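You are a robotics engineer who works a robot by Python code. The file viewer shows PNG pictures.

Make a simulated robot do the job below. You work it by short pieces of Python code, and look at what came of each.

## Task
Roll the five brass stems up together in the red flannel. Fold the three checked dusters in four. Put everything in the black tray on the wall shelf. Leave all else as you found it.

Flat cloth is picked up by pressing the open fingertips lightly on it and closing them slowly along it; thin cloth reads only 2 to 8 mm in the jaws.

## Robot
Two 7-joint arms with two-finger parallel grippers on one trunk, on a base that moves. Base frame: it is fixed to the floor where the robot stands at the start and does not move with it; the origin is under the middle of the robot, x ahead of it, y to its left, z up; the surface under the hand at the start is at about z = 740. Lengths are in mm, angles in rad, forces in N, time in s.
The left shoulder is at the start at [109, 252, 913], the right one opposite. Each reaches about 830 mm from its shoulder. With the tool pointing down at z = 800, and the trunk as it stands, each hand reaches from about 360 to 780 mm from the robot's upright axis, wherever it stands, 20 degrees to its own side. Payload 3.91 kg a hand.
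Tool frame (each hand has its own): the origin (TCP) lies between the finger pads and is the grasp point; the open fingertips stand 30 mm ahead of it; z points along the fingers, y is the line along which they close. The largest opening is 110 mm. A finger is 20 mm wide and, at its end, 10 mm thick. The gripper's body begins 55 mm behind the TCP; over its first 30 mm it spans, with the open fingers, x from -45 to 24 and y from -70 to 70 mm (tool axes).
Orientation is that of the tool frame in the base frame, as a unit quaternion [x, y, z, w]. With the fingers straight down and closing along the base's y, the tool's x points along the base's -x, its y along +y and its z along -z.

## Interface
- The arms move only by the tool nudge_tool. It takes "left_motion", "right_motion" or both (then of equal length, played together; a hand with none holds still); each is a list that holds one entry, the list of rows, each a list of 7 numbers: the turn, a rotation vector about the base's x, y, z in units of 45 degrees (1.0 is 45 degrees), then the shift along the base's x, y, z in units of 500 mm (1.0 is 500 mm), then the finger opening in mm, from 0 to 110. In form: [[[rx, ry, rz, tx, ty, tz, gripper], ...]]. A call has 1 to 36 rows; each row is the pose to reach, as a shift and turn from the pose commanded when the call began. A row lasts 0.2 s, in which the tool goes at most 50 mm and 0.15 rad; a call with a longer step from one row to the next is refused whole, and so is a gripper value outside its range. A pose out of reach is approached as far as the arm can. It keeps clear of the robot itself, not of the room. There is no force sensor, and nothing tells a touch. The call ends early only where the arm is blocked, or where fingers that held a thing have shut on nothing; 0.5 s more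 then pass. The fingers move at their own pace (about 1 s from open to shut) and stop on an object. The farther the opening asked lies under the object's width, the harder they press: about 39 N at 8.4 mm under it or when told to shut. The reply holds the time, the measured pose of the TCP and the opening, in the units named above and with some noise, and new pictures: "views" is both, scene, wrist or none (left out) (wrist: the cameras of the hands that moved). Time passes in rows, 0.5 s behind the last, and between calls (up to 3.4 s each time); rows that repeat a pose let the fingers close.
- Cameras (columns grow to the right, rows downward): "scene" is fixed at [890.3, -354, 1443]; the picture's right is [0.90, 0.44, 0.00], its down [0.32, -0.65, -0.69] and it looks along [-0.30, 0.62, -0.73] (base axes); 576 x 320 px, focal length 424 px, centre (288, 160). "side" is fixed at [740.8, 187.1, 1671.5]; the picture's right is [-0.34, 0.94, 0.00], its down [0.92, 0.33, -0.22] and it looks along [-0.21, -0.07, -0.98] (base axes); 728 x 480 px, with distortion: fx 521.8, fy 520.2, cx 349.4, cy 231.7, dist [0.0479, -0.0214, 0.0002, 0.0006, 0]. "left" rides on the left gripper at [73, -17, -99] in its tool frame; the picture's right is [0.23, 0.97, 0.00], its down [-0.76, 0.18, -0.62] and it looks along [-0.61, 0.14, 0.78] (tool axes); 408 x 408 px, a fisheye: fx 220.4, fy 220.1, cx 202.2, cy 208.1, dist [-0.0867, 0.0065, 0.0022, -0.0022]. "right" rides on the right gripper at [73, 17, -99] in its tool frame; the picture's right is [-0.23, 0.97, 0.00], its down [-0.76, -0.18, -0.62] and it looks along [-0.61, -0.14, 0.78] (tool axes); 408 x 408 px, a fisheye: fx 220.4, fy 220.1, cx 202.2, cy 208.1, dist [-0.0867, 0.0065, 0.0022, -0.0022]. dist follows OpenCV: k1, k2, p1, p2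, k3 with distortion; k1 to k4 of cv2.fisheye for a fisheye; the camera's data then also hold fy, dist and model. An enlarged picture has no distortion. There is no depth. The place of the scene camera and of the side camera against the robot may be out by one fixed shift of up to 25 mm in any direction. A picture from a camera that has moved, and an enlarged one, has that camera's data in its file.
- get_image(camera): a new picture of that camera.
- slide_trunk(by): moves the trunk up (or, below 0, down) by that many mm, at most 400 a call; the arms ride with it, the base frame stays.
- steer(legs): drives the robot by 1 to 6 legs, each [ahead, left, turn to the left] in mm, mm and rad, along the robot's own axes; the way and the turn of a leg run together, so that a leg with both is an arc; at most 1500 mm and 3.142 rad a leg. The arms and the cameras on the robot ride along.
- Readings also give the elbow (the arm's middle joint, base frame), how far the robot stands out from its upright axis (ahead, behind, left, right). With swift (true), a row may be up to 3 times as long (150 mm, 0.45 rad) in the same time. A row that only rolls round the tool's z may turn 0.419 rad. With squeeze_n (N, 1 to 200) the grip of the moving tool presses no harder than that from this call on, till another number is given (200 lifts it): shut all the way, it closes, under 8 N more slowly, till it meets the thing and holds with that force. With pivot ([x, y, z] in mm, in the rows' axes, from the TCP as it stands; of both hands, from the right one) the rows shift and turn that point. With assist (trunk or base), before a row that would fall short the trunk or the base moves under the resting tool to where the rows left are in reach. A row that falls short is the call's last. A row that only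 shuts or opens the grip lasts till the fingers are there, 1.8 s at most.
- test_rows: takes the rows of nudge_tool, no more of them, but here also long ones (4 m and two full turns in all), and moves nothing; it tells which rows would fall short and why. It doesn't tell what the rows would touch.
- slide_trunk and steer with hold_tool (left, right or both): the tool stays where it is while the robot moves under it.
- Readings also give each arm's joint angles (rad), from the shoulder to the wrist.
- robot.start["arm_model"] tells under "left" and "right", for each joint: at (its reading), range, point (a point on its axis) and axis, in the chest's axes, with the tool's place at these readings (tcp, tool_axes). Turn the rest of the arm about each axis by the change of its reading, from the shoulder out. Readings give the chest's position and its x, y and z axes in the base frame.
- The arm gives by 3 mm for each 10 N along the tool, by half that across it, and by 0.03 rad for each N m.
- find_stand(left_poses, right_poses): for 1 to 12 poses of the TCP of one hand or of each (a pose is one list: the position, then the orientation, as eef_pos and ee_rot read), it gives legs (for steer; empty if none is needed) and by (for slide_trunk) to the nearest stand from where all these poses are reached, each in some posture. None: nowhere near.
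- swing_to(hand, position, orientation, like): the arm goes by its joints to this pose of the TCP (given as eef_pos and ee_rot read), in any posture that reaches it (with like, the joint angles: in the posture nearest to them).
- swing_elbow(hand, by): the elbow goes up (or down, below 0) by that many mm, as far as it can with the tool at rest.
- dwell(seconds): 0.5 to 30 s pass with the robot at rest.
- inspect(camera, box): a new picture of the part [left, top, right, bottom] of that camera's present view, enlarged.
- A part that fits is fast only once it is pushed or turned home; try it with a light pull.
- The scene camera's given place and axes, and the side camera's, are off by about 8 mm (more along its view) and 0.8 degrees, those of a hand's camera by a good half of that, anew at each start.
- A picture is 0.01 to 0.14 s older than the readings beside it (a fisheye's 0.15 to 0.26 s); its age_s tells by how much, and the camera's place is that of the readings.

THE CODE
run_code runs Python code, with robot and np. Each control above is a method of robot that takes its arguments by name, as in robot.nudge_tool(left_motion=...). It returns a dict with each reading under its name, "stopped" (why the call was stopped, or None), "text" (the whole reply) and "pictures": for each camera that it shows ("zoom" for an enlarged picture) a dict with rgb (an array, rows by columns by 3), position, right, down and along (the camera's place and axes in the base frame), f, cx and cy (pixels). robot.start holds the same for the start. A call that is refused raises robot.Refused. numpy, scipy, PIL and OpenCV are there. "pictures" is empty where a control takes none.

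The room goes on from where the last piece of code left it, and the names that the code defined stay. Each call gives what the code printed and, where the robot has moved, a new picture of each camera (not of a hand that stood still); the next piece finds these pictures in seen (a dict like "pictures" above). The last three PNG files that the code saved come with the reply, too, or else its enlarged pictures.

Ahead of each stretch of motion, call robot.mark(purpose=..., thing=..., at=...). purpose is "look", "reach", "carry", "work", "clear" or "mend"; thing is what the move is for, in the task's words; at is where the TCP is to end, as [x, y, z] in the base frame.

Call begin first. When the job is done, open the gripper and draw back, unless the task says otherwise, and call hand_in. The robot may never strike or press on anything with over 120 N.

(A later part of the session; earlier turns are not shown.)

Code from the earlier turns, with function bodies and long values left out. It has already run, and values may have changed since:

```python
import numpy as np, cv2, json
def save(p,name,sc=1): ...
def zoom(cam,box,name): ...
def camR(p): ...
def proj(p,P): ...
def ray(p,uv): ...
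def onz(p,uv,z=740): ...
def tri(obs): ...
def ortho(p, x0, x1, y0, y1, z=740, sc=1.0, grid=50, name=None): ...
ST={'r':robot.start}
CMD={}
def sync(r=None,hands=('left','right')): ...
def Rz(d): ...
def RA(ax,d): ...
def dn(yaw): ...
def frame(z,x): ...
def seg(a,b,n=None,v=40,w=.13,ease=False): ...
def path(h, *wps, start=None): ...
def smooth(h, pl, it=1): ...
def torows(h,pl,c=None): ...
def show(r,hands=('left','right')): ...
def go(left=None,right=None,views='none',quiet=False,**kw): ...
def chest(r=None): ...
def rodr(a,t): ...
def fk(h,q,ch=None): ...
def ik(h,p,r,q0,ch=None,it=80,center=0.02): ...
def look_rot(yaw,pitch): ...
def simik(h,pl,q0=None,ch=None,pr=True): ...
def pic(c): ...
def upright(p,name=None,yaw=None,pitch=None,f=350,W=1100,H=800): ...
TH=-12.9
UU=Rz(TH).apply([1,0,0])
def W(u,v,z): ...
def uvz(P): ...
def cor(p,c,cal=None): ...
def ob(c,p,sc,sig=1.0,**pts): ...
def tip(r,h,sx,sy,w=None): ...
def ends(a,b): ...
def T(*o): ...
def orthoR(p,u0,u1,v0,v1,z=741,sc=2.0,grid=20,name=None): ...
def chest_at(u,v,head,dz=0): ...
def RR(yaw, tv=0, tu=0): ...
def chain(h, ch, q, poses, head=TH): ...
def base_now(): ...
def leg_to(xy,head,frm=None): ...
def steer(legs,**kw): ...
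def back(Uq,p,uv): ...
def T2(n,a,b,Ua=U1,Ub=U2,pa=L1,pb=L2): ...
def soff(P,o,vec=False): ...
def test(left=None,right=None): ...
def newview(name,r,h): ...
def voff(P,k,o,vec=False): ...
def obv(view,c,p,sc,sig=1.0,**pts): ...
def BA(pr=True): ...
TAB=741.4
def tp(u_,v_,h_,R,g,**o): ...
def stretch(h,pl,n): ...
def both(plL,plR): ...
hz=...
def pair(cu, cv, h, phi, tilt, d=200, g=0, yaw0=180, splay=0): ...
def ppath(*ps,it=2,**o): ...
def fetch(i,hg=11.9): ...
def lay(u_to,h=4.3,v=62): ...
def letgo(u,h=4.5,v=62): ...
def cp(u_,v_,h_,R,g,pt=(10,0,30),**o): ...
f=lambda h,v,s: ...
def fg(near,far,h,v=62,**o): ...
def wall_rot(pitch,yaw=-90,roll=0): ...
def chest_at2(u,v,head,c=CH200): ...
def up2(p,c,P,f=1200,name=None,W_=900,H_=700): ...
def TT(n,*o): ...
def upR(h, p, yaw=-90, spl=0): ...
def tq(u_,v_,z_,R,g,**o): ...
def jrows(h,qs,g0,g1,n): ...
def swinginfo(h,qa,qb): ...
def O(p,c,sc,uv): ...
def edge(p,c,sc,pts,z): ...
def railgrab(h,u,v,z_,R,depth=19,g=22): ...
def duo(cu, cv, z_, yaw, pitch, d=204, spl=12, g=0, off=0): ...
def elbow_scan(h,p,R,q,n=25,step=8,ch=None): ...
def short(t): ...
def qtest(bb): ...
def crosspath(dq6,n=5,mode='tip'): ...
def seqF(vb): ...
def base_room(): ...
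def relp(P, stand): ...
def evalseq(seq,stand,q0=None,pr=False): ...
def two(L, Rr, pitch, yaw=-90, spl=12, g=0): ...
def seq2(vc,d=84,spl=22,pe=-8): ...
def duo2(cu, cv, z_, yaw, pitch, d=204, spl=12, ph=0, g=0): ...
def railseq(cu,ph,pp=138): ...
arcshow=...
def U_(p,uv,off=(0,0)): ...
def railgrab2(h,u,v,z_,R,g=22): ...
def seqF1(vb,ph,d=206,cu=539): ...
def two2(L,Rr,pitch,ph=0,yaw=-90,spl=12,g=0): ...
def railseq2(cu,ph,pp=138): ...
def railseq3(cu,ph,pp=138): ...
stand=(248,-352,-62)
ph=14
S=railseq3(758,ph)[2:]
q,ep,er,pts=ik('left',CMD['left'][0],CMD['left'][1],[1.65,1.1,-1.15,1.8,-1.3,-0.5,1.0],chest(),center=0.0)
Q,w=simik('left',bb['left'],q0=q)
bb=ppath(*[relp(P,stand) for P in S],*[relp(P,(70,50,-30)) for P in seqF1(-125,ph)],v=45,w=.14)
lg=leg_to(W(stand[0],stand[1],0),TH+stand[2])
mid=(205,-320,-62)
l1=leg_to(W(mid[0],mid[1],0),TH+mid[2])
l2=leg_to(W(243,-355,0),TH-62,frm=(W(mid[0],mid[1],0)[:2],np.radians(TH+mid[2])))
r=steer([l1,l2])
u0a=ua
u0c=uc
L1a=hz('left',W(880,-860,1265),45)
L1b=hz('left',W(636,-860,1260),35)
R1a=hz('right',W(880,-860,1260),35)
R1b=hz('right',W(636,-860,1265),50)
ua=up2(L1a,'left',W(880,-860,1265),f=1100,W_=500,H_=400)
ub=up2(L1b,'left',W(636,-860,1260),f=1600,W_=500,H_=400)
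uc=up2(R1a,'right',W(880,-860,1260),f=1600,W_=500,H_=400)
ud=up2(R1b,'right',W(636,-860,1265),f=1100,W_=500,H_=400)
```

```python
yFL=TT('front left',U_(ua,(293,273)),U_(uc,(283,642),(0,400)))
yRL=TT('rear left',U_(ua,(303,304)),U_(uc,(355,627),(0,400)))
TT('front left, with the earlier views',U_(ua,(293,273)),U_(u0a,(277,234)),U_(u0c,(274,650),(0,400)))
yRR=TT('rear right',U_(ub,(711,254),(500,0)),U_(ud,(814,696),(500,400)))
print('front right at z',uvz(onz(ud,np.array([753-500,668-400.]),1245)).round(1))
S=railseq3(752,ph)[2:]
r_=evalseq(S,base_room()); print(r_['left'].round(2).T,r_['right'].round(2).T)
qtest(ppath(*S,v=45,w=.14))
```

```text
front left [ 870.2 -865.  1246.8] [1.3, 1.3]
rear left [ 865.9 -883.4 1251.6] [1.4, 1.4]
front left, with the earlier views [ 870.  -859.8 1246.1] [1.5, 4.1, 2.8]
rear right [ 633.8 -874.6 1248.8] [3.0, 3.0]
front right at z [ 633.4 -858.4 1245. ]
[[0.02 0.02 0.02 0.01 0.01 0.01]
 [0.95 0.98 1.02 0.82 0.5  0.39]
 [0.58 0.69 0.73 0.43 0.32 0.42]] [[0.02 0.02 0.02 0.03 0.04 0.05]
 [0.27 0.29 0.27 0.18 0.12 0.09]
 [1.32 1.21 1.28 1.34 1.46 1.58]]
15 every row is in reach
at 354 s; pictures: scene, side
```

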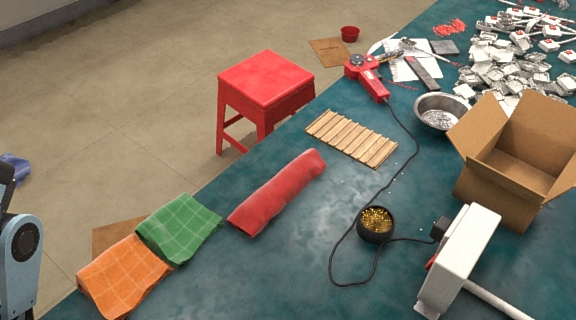

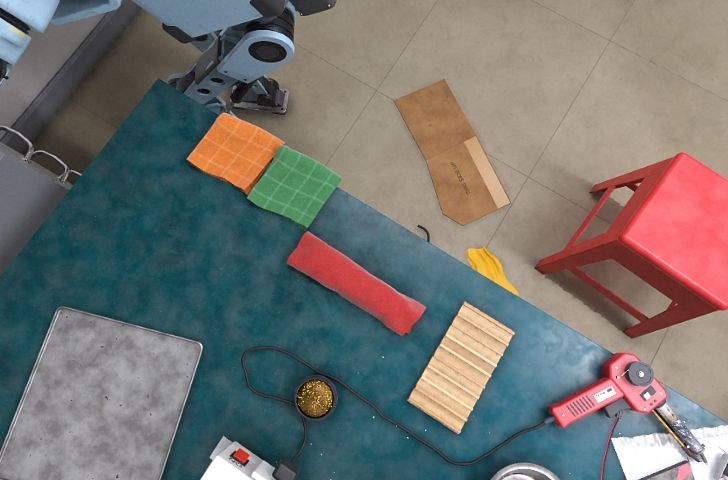

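```python
RLr=upR('left',138,-90,12-ph); RRr=upR('right',138,-90,12+ph)
bb=both(path('left',tq(851,-836,1209,RLr,22,n=4)),path('right',tq(640,-836,1210,RRr,22,n=4)))
if qtest(bb):
    r=go(**bb); print(uvz(r['left_elbow']).round(),uvz(r['right_elbow']).round())
    L2a=hz('left',W(868,-866,1255),55); R2b=hz('right',W(636,-865,1258),55)
    va=up2(L2a,'left',W(868,-866,1255),f=900,W_=600,H_=500); vd=up2(R2b,'right',W(636,-865,1258),f=900,W_=600,H_=500)
    save(np.hstack([va['rgb'],vd['rgb']]),'h.png')
```

```text
4 every row is in reach
left [ 646.2 -984.  1186.7] err [-0.1  1.1 -0. ] 0.002 grip 22.5 q [1.724, 0.826, -1.171, 1.297, -1.861, -0.773, 1.644]
right [ 428.4 -936.2 1189.7] err [-0.   1.1 -0.3] 0.007 grip 22.8 q [1.957, -0.094, -1.564, 1.332, -0.88, -1.365, -0.255]
t 355.5 stopped None chest [157.5, -432.9, 1118.9]
[ 791. -384. 1035.] [ 244. -780. 1070.]
at 356 s; pictures: scene, right, left, side, h.png
```

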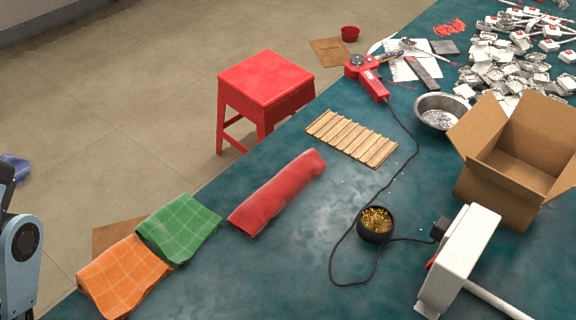

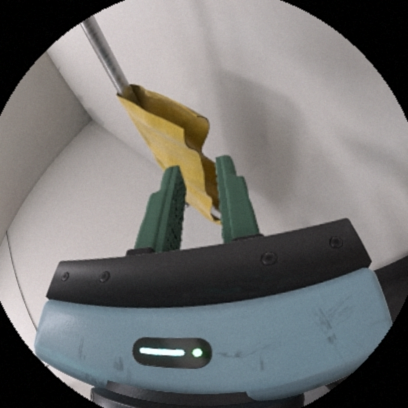

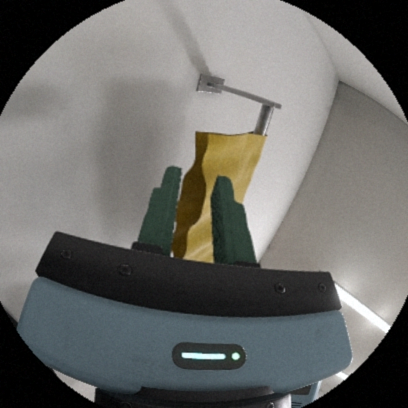

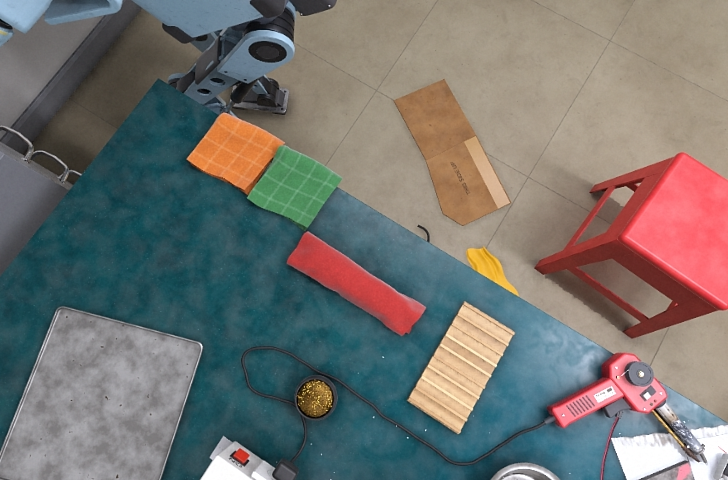

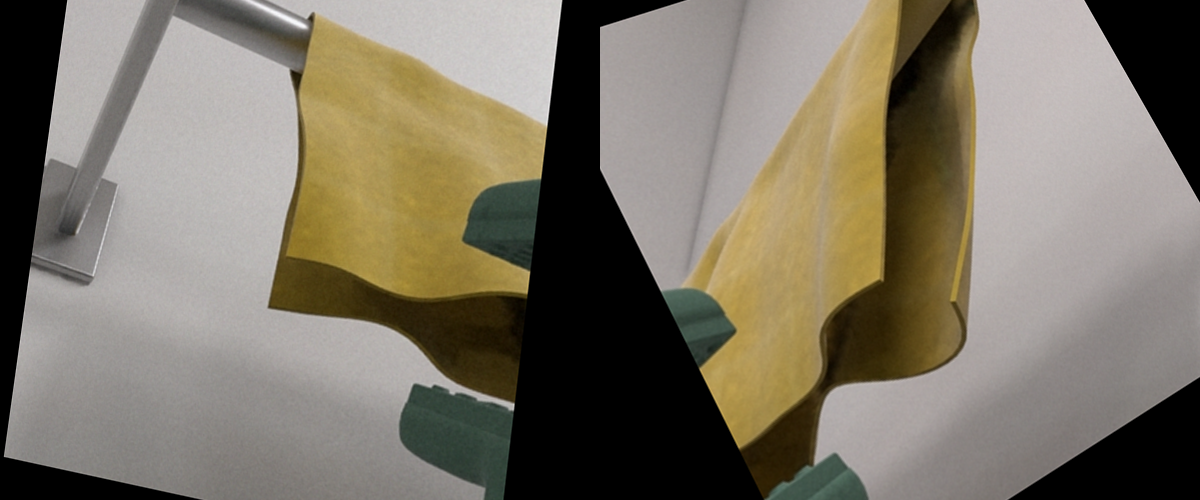

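```python
fl=TT('front left',U_(ua,(293,273)),U_(va,(286,257))); rl=TT('rear left',U_(ua,(303,304)),U_(va,(269,307)))
fr=TT('front right',U_(ud,(753,668),(500,400)),U_(vd,(883,281),(600,0))); rr=TT('rear right',U_(ud,(814,696),(500,400)),U_(vd,(953,302),(600,0)))
for nm,p,pts,off,z0 in (('L front',va,[(286,257),(320,261),(350,273),(380,289),(420,299),(470,296),(520,296)],(0,0),fl[2]),('L rear',va,[(269,307),(310,312),(350,316),(390,327),(420,350),(450,378)],(0,0),rl[2]),
                 ('R front',vd,[(883,281),(850,299),(825,322),(822,350),(820,378),(790,410),(745,445)],(600,0),fr[2]),('R rear',vd,[(953,302),(965,330),(955,358),(920,376),(860,382),(828,390),(818,415)],(600,0),rr[2])):
    print(nm,[uvz(onz(p,np.array(q,float)-off,z0))[:2].round().astype(int).tolist() for q in pts])
```

```text
front left [ 870.7 -865.8 1249.7] [1.0, 1.0]
rear left [ 866.3 -883.5 1254. ] [0.8, 0.8]
front right [ 636.2 -861.2 1248. ] [0.3, 0.3]
rear right [ 630.9 -873.6 1244.2] [0.4, 0.4]
L front [[872, -865], [865, -863], [858, -863], [850, -864], [841, -862], [832, -857], [822, -852]]
L rear [[867, -883], [858, -880], [850, -877], [840, -876], [830, -879], [819, -884]]
R front [[636, -861], [644, -858], [653, -857], [662, -861], [672, -866], [687, -866], [707, -863]]
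R rear [[630, -873], [637, -880], [646, -884], [655, -881], [663, -871], [670, -867], [680, -870]]
at 356 s; pictures: none, as the robot has not moved
```

```python
def railgrab3(h,u,v,z_,R,dv,dz,g=20):
    du=R.apply([0,0,1])@UU
    return path(h,tq(u-du*25,v+2,z_-9,R,g,n=2),tq(u,v+dv,z_+dz,R,g,n=3),(None,None,g,dict(n=1)),(None,None,0,dict(n=1)))
bb=dict(left=railgrab3('left',853,-863.5,1249.7,RLr,-6,17.5),right=railgrab3('right',656,-857.5,1248,RRr,-11,16))
if qtest(bb):
    r=go(**bb)
    L3=hz('left',W(862,-870,1268),50); R3=hz('right',W(645,-866,1265),50)
    wa=up2(L3,'left',W(862,-870,1268),f=900,W_=600,H_=500); wd=up2(R3,'right',W(645,-866,1265),f=900,W_=600,H_=500)
    save(np.hstack([wa['rgb'],wd['rgb']]),'h.png')
```

```text
7 every row is in reach
left [  640.8 -1018.6  1245.5] err [-0.  -0.4  0.6] 0.002 grip 2.1 q [1.864, 0.719, -1.178, 1.145, -1.892, -0.684, 1.71]
right [ 436.5 -972.7 1244.3] err [-0.3 -0.2  0.3] 0.004 grip 2.1 q [2.053, -0.124, -1.508, 1.182, -0.813, -1.234, -0.213]
t 362.0 stopped None chest [157.5, -433.3, 1118.8]
at 362 s; pictures: scene, right, left, side, h.png
```

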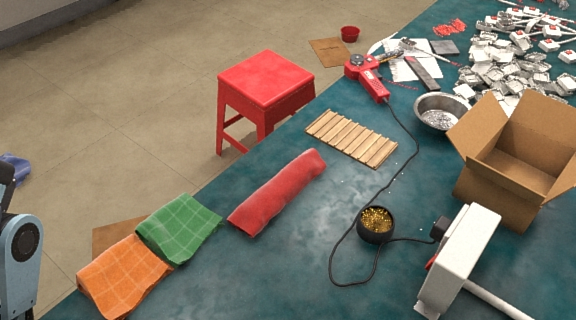

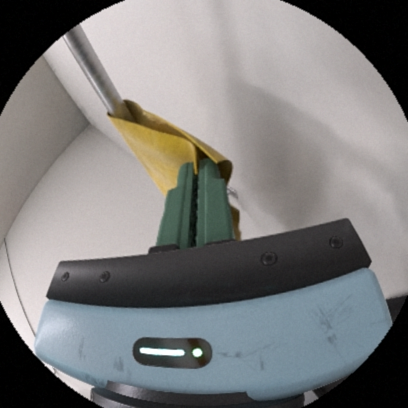

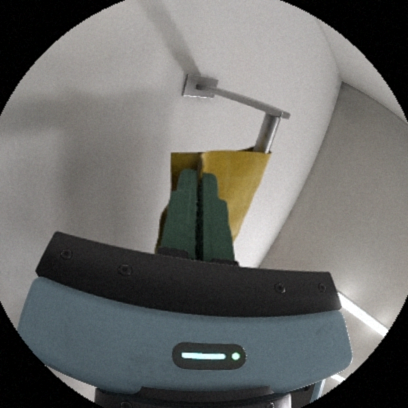

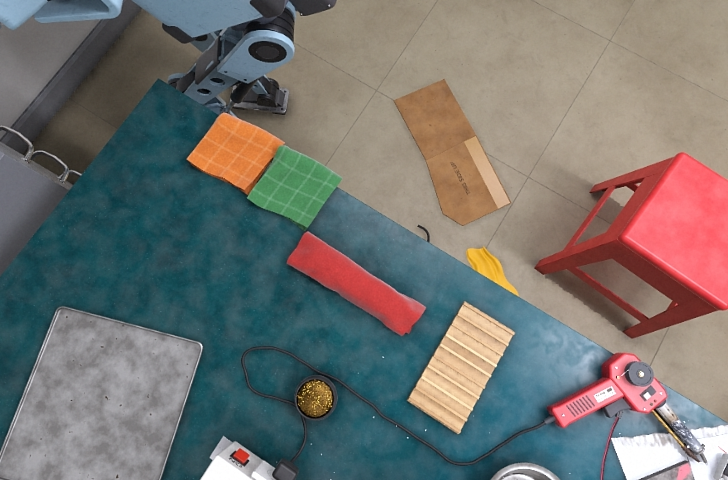

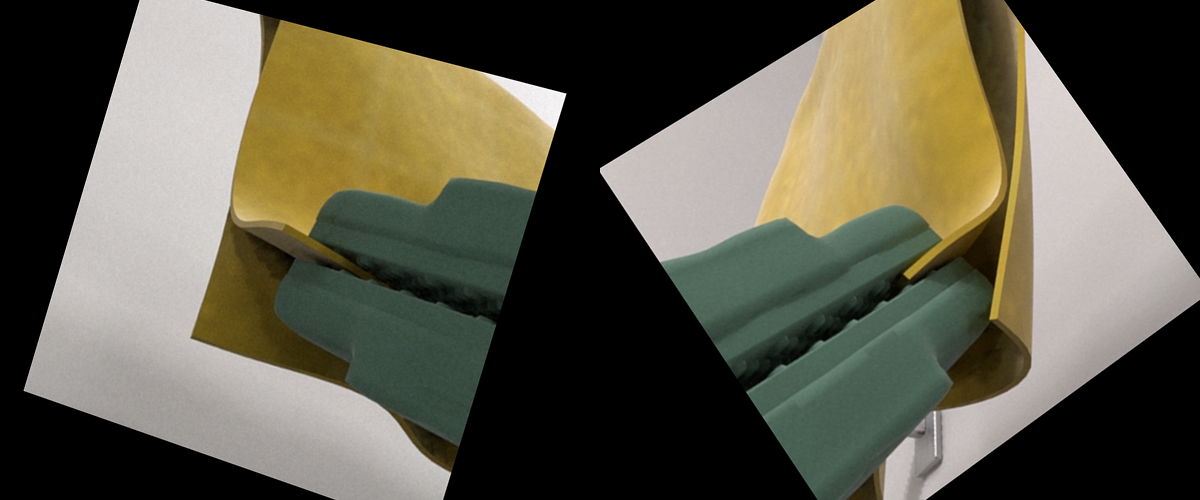

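```python
cu=754.5
bb=ppath(duo2(cu,-838,1240,-90,136,d=199,ph=ph),duo2(cu-2,-782,1215,-88,122,d=202,ph=ph),duo2(cu-8,-735,1205,-81,102,d=204,ph=ph),duo2(cu-14,-708,1200,-74,84,d=205,ph=ph),v=26,w=.11,it=2)
robot.mark(purpose='carry',thing='yellow checked duster',at=bb['left'][-1][0].tolist())
if qtest(bb):
    r=go(**bb); print(uvz(r['left_elbow']).round(),uvz(r['right_elbow']).round())
    TL3=pic('left'); TR3=pic('right'); save(np.hstack([TL3['rgb'],TR3['rgb']]),'h.png',1.5)
    TL3z=zoom('left',[10,0,200,190],'z.png'); save(TL3z,'z.png',2); TR3z=zoom('right',[220,20,408,208],'z2.png'); save(TR3z,'z2.png',2)
```

```text
13 every row is in reach
left [ 663.4 -820.1 1203.3] err [-0.   0.1  0.2] 0.001 grip 2.1 q [2.522, 1.48, -1.656, 2.128, 0.85, -0.627, -0.67]
right [ 446.5 -834.8 1202.8] err [-0.3  0.1 -0. ] 0.002 grip 2.1 q [1.84, -0.307, -1.042, 1.67, -0.152, -1.653, -0.56]
t 365.3 stopped None chest [157.5, -433.3, 1118.6]
[ 797. -178. 1132.] [ 290. -731. 1050.]
at 367 s; pictures: scene, right, left, side, h.png, z.png, z2.png
```

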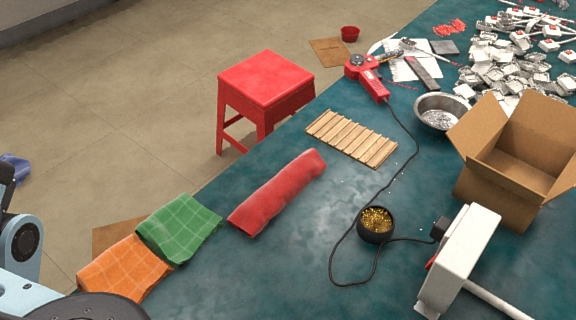

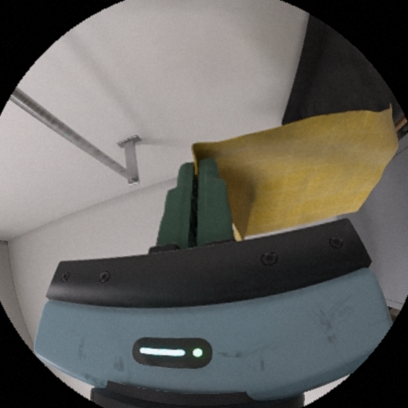

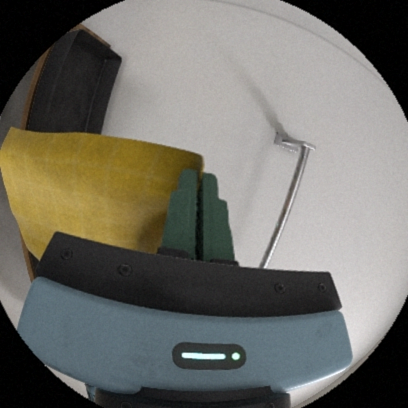

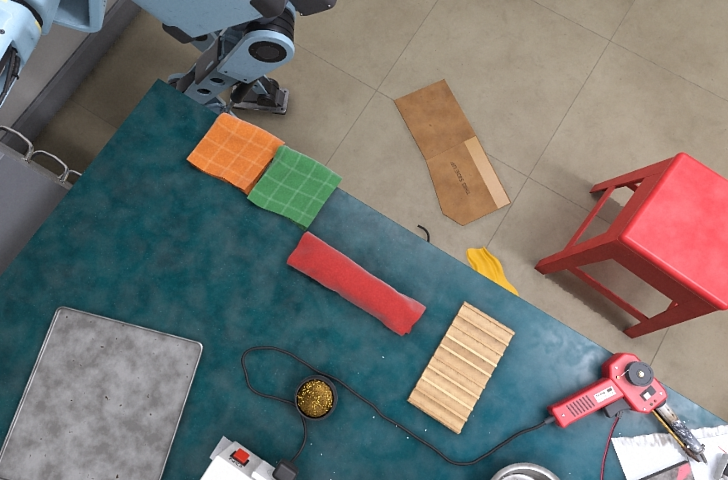

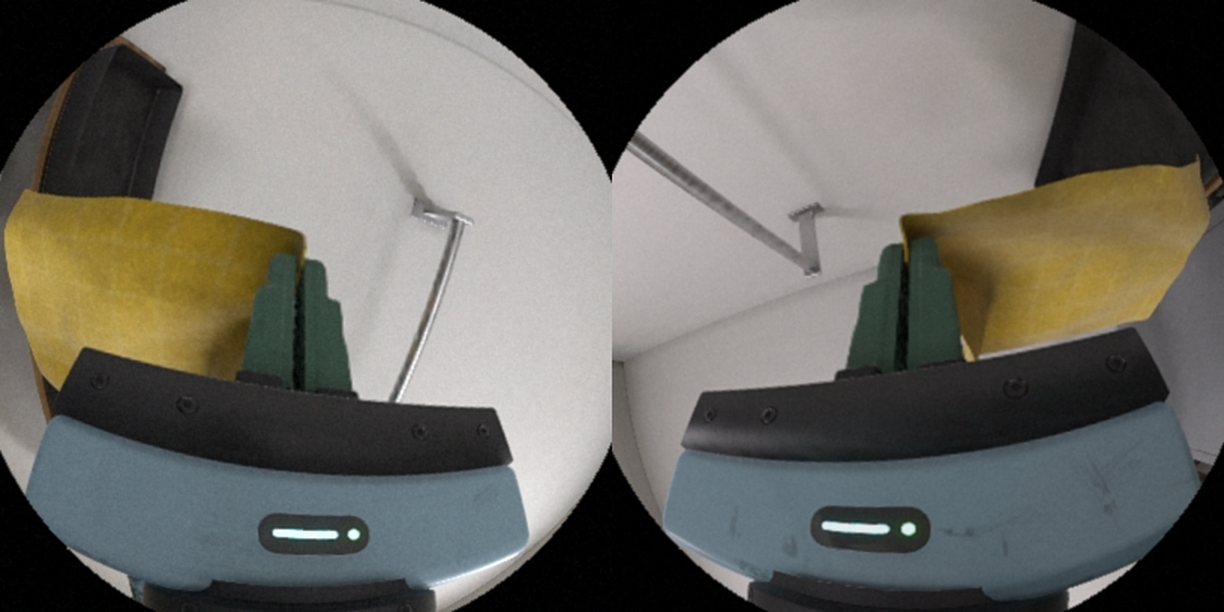

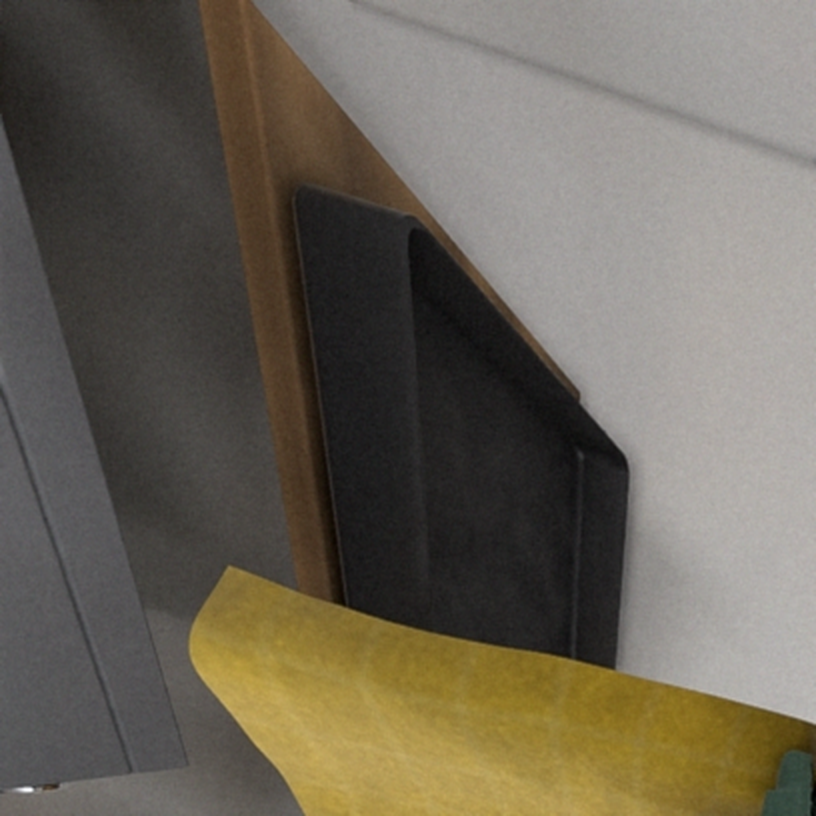

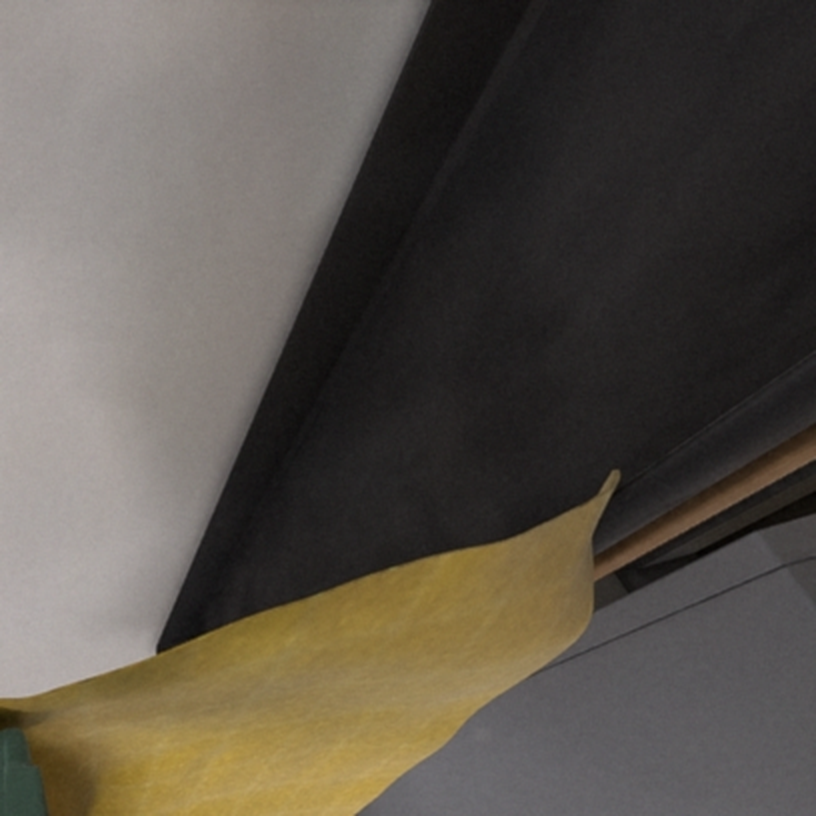

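```python
stand=(65,45,-30)
ok=qtest(ppath(*[relp(P,stand) for P in seqF1(-128,ph,d=205)],v=45,w=.14))
mid=(135,-215,-56)
l1=leg_to(W(mid[0],mid[1],0),TH+mid[2]); l2=leg_to(W(stand[0],stand[1],0),TH+stand[2],frm=(W(mid[0],mid[1],0)[:2],np.radians(TH+mid[2])))
print(l1,l2); arcshow(l1)
if ok:
    robot.mark(purpose='carry',thing='yellow checked duster',at=W(640,-120,1020).tolist())
    r=steer([l1,l2])
    zs=zoom('scene',[0,0,330,320],'zs.png'); zl=hz('left',(CMD['left'][0]+[0,0,-240]),80); zr=hz('right',(CMD['right'][0]+[0,0,-240]),80)
    save(np.hstack([zl['rgb'],zr['rgb']]),'h.png',1.5)
```

```text
22 every row is in reach
[-156.91466638589782, -11.458903021102653, 0.1034681453759072] [-230.4868389032906, 143.64135985356106, 0.45378560551852587]
[ 226. -343.] -62 [[830.0, -651.0], [622.0, -714.0], [797.0, -178.0], [290.0, -731.0]]
[ 209. -317.] -61 [[819.0, -612.0], [612.0, -679.0], [776.0, -139.0], [281.0, -703.0]]
[ 191. -291.] -60 [[807.0, -574.0], [602.0, -645.0], [755.0, -102.0], [272.0, -675.0]]
[ 173. -265.] -58 [[795.0, -535.0], [591.0, -611.0], [733.0, -64.0], [262.0, -648.0]]
[ 154. -240.] -57 [[782.0, -497.0], [579.0, -576.0], [710.0, -27.0], [251.0, -620.0]]
[ 135. -215.] -56 [[768.0, -459.0], [567.0, -543.0], [686.0, 9.0], [239.0, -593.0]]
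base [56.8 56.7  0. ] room head -30.2 stopped None [590.0, 300.0, 650.0, 320.0]
left [ 734.   109.1 1203.8] 2.1
right [ 590.8  -53.9 1203.8] 2.1
at 371 s; pictures: scene, right, left, side, zs.png, h.png
```

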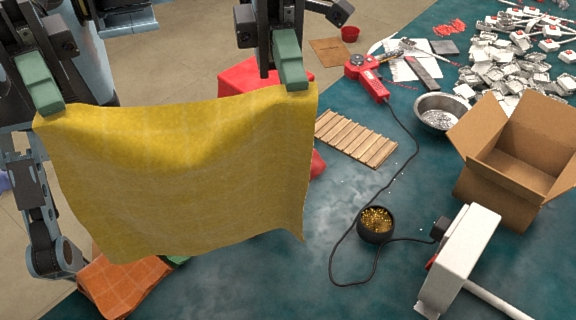

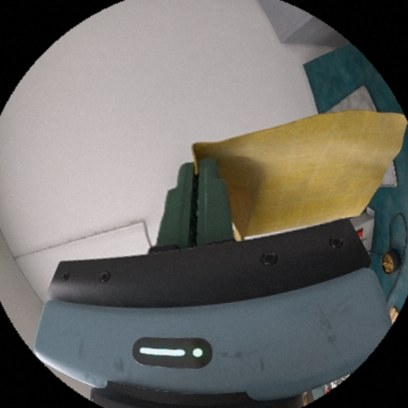

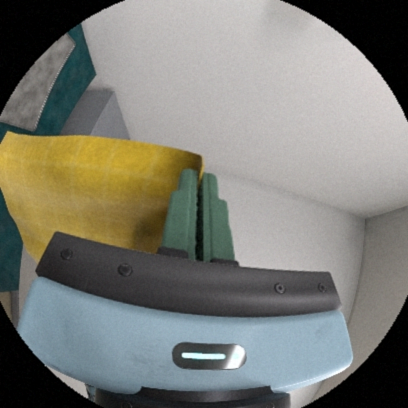

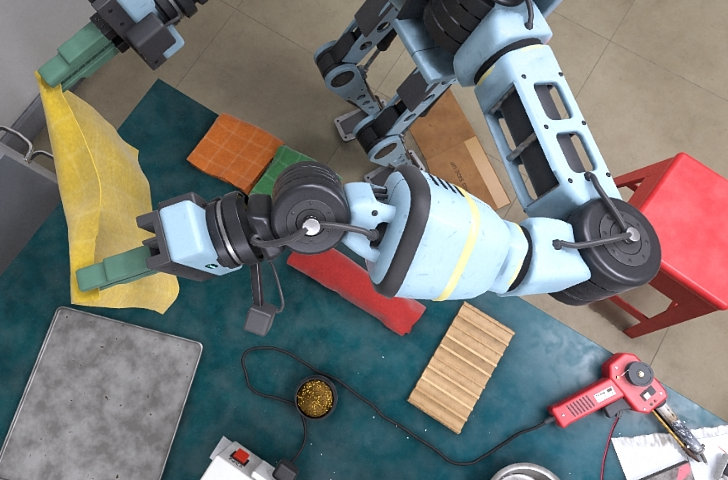

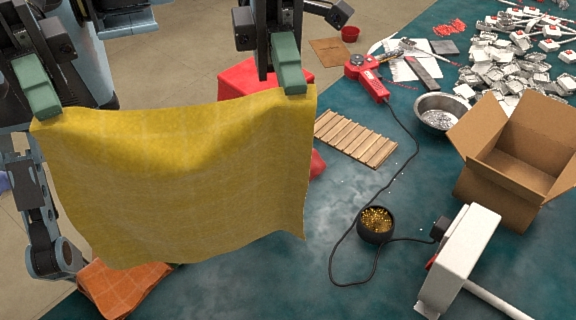

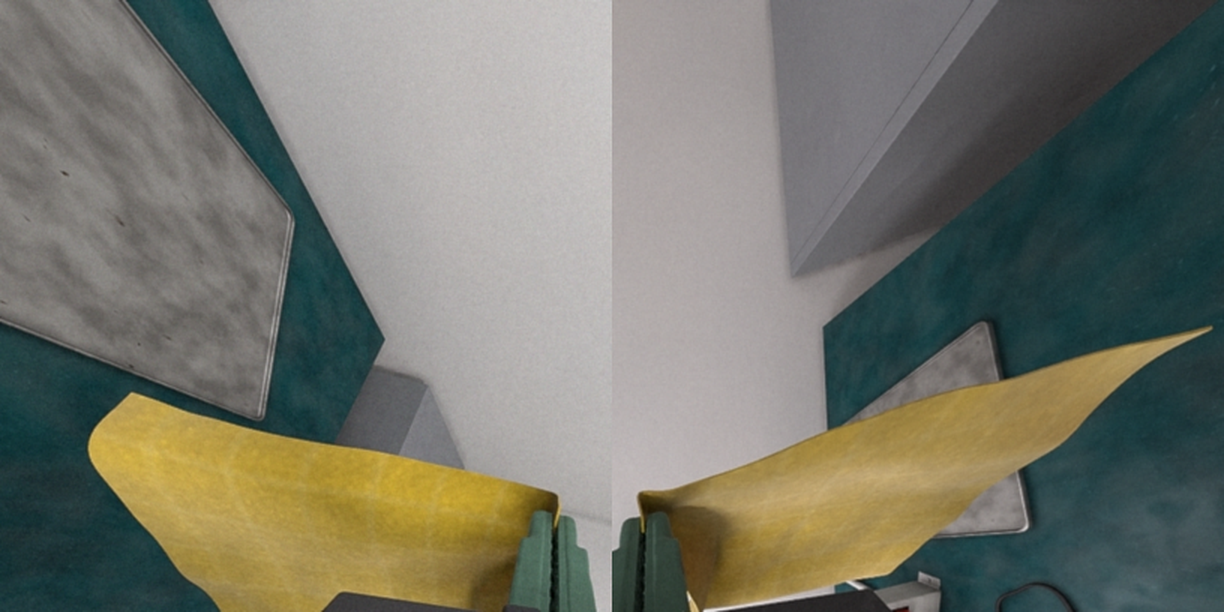

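```python
uL,uR=644,439
bb=ppath(two2((uL+25,-70,350),(uR+35,-110,350),48,ph,yaw=-79),two2((uL,-118,282),(uR,-118,282),24,ph),v=30,w=.12,it=3)
d_=[round(float(np.linalg.norm((a[0]+a[1].apply([0,0,30]))-(b[0]+b[1].apply([0,0,30])))),1) for a,b in zip(bb['left'],bb['right'])]; print(d_)
if max(d_)<210 and qtest(bb):
    r=go(**bb)
    zl=hz('left',W(620,-125,TAB+45),70); zr=hz('right',W(450,-125,TAB+45),70)
    save(np.hstack([zl['rgb'],zr['rgb']]),'h.png',1.5)
    d1=zoom('side',[60,30,300,260],'z.png')
```

```text
[199.4, 195.4, 192.6, 191.2, 191.1, 192.4, 194.6, 197.0, 199.1, 200.8, 202.7, 205.0]
12 every row is in reach
left [ 603.1 -249.6 1049.8] err [-0.  -2.9 -1. ] 0.002 grip 2.1 q [2.456, 0.686, -1.77, 1.611, 1.888, -1.185, -1.717]
right [ 391.4 -202.  1046.7] err [ 0.2 -2.6 -1.3] 0.005 grip 2.1 q [2.522, 0.026, -1.602, 1.998, 1.452, -1.693, 1.326]
t 377.7 stopped None chest [106.7, 0.6, 1118.5]
at 380 s; pictures: scene, right, left, side, h.png, z.png
```

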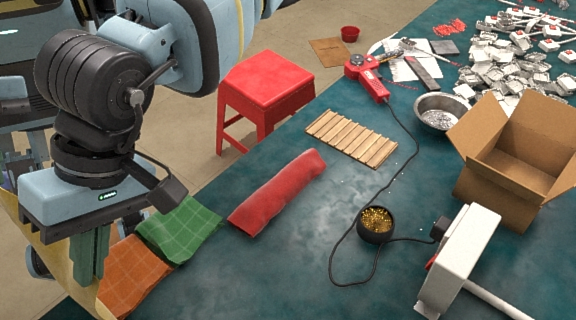

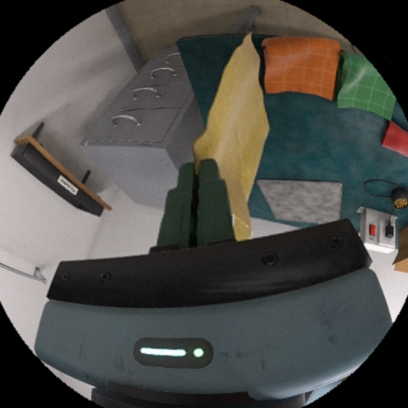

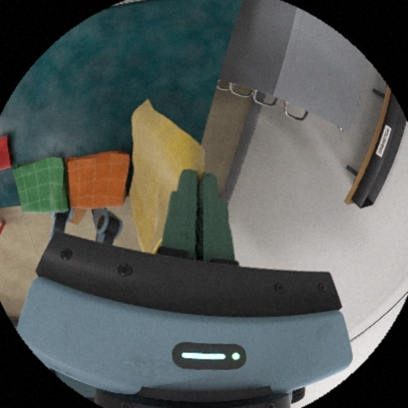

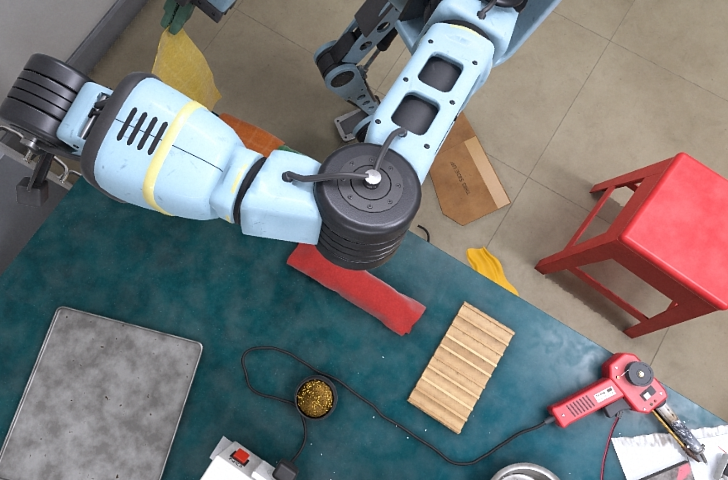

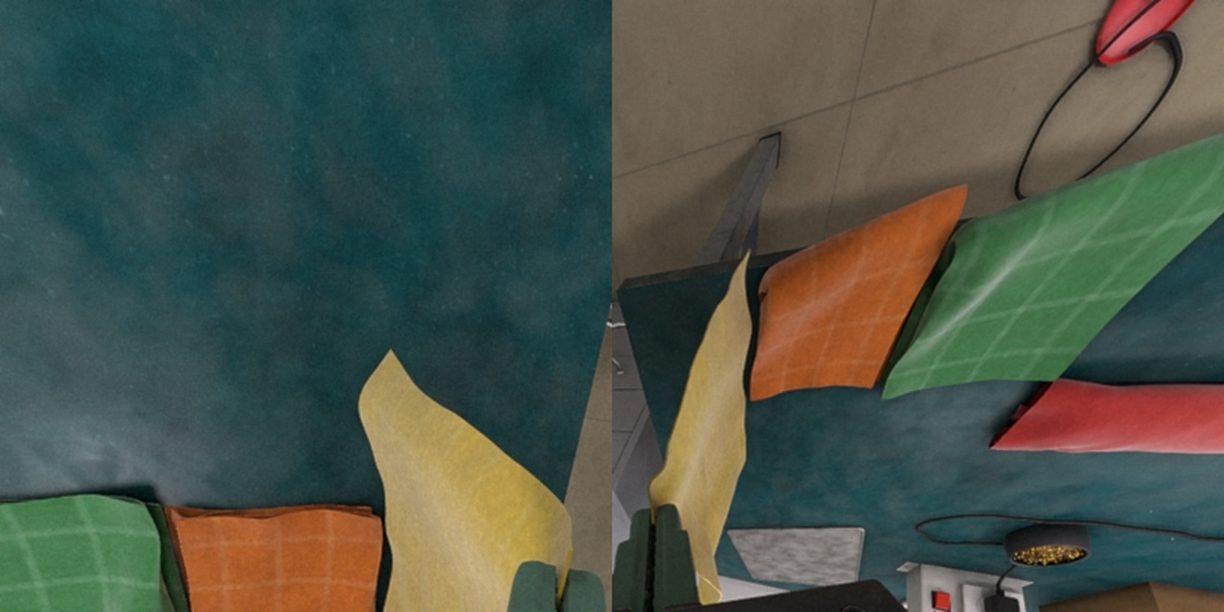

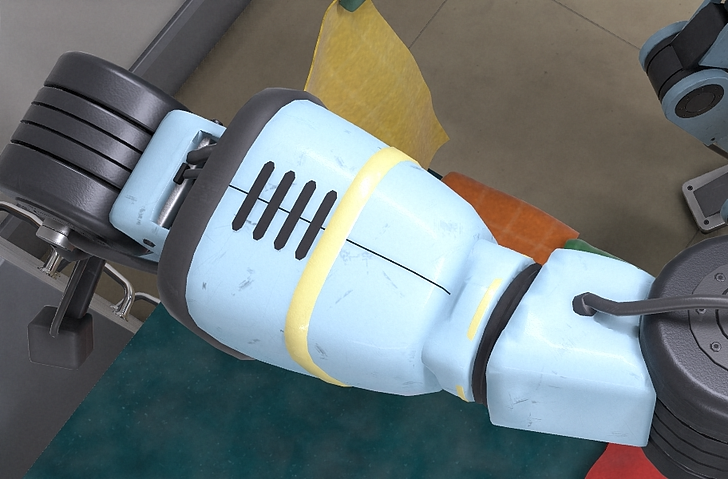

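```python
B=TT('near low',O(zr,'right',1.5,(750-612,249)),O(d1,'side',1,(449,139))); print(B[2]-TAB)
for hh in (45,55,65): print(hh,uvz(onz(cor(zl,'left'),(np.array([390,349.])+.5)/1.5-.5,TAB+hh)).round(1), uvz(onz(cor(zl,'left'),(np.array([359,405.])+.5)/1.5-.5,TAB+hh)).round(1),uvz(onz(cor(zl,'left'),(np.array([386,520.])+.5)/1.5-.5,TAB+hh)).round(1))
zl2=hz('left',W(660,-140,TAB+55),50); zr2=hz('right',W(640,-135,TAB+55),40)
save(np.hstack([zl2['rgb'],zr2['rgb']]),'h.png',1.5)
```

```text
near low [ 416.9 -119.8  779.2] [1.6, 1.6]
37.75467143051981
45 [ 659.4 -115.3  786.4] [627.2 -98.9 786.4] [ 555.5 -116.3  786.4]
55 [ 661.  -113.6  796.4] [629.7 -97.7 796.4] [ 560.1 -114.5  796.4]
65 [ 662.7 -111.9  806.4] [632.3 -96.4 806.4] [ 564.8 -112.8  806.4]
at 381 s; pictures: h.png
```

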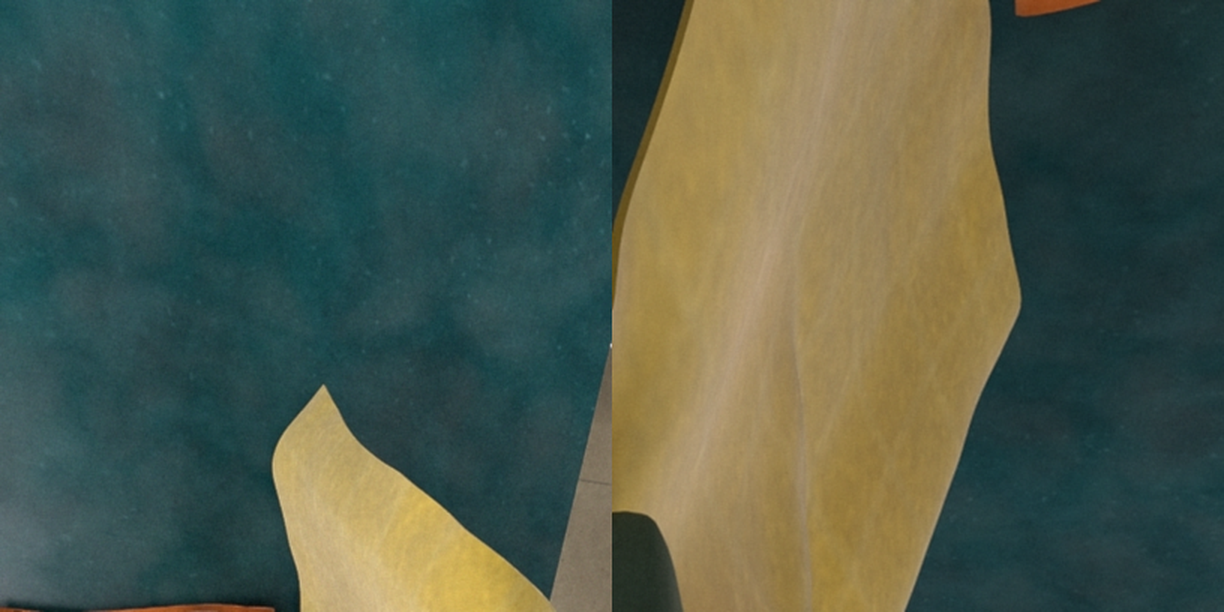

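```python
uL,uR=645,440
bb=ppath((two2((uL,-129,250),(uR,-128,252),24,ph),dict(n=3)),(two2((uL,-142,234),(uR,-140,238),23,ph),dict(n=2)),(two2((uL,-184,224),(uR,-178,228),22,ph),dict(n=4)),(two2((uL,-202,204),(uR,-196,208),22,ph),dict(n=2)),it=1)
robot.mark(purpose='work',thing='yellow checked duster',at=bb['left'][-1][0].tolist())
if qtest(bb):
    r=go(**bb)
    zl=hz('left',W(600,-150,TAB),70); zr=hz('right',W(470,-150,TAB),70)
    a=orthoR(cor(zl,'left'),390,720,-270,-70,z=TAB+2,sc=2.5); b=orthoR(cor(zr,'right'),390,720,-270,-70,z=TAB+2,sc=2.5)
    save(np.hstack([a,b]),'o.png'); save(np.hstack([zl['rgb'],zr['rgb']]),'h.png',1.5)
```

```text
11 every row is in reach
left [ 585.8 -332.4  972.3] err [ 0.7 -2.7 -0.9] 0.004 grip 2.1 q [2.302, 0.431, -1.81, 1.382, 1.815, -1.084, -1.703]
right [ 375.3 -279.6  973.3] err [ 0.7 -3.1 -1.1] 0.004 grip 2.1 q [2.4, 0.246, -1.777, 2.138, 1.241, -1.552, 1.3]
t 383.3 stopped None chest [107.1, 1.0, 1119.1]
at 384 s; pictures: scene, right, left, side, o.png, h.png
```

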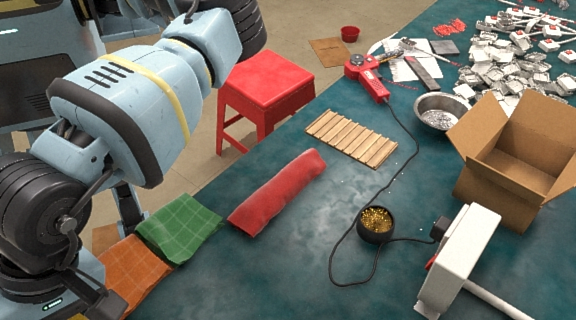

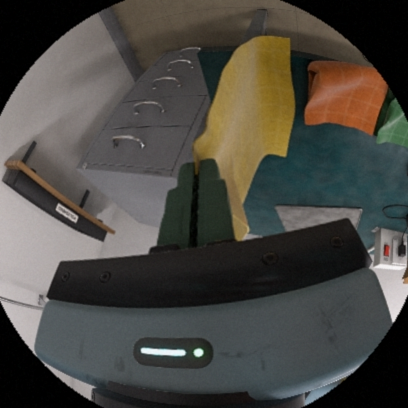

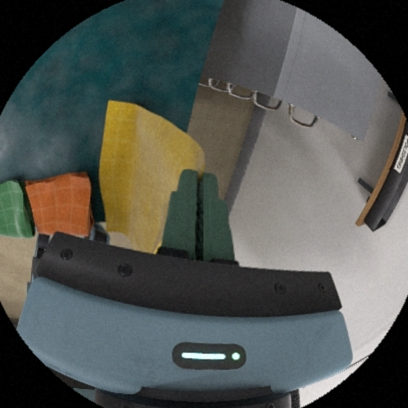

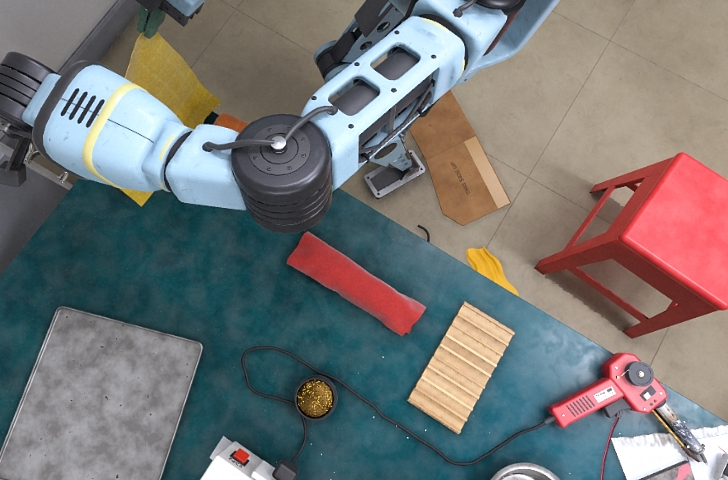

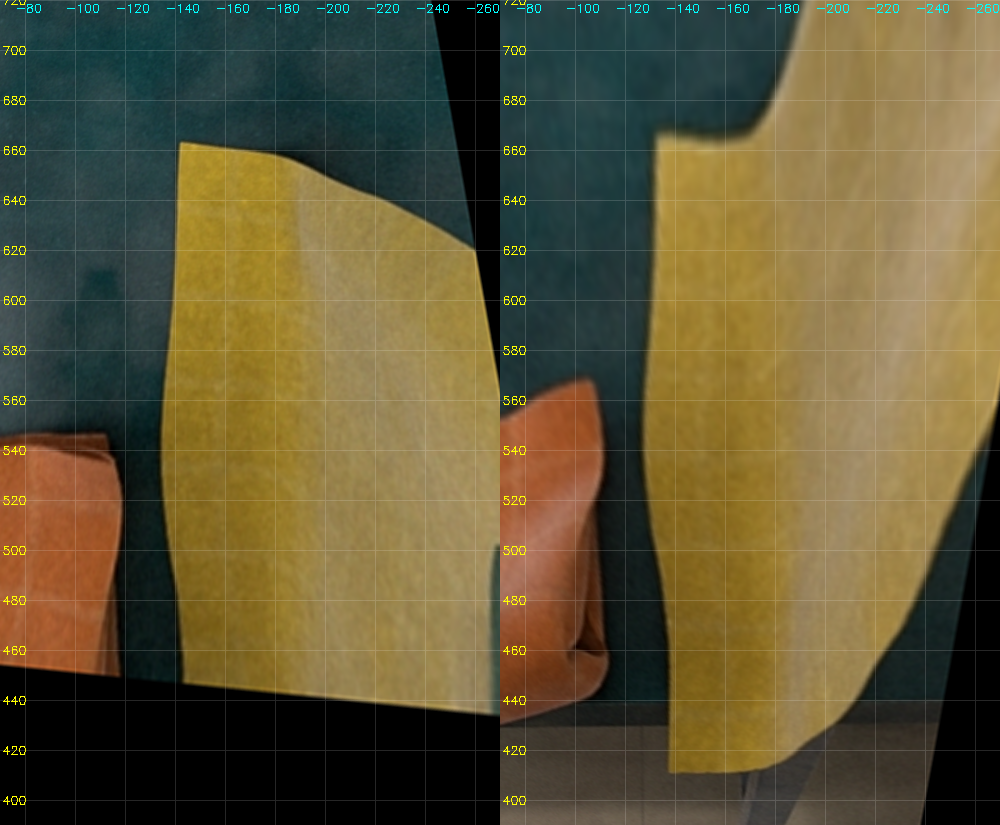

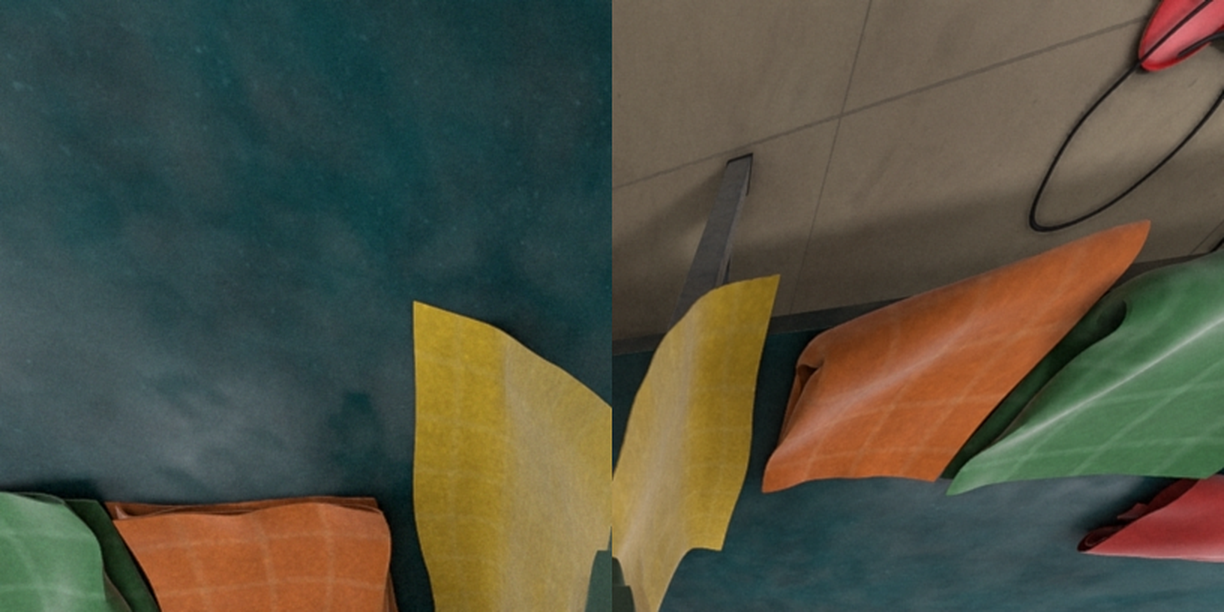

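```python
uL,uR=643,437.5
bb=ppath(two2((uL,-284,116),(uR,-280,118),20,ph),(two2((uL,-278,106),(uR,-274,108),21,ph),dict(n=1)),two2((uL,-236,94),(uR,-232,94),24,ph),two2((uL,-190,56),(uR,-186,56),27,ph),two2((uL,-157,23),(uR,-154,23),29,ph),v=19,it=1)
if qtest(bb):
    r=go(**bb)
    zl=hz('left',W(620,-190,TAB),110); zr=hz('right',W(460,-190,TAB),110)
    a=orthoR(cor(zl,'left'),390,720,-320,-80,z=TAB+2,sc=2.5); b=orthoR(cor(zr,'right'),390,720,-320,-80,z=TAB+2,sc=2.5)
    save(np.hstack([a,b]),'o.png')
    d1=zoom('side',[70,50,270,240],'z.png'); save(np.hstack([zl['rgb'],zr['rgb']]),'h.png',1.5)
```

```text
18 every row is in reach
left [ 594.7 -285.5  790.1] err [ 0.8 -3.3 -0.5] 0.006 grip 2.1 q [2.033, 0.565, -1.97, 1.501, 1.581, -0.642, -1.679]
right [ 383.2 -234.6  787.1] err [ 1.  -2.5 -0.9] 0.007 grip 2.1 q [2.009, -0.033, -2.065, 1.929, 0.834, -1.614, 1.497]
t 387.9 stopped None chest [107.2, 0.7, 1118.9]
at 388 s; pictures: scene, right, left, side, o.png, z.png, h.png
```

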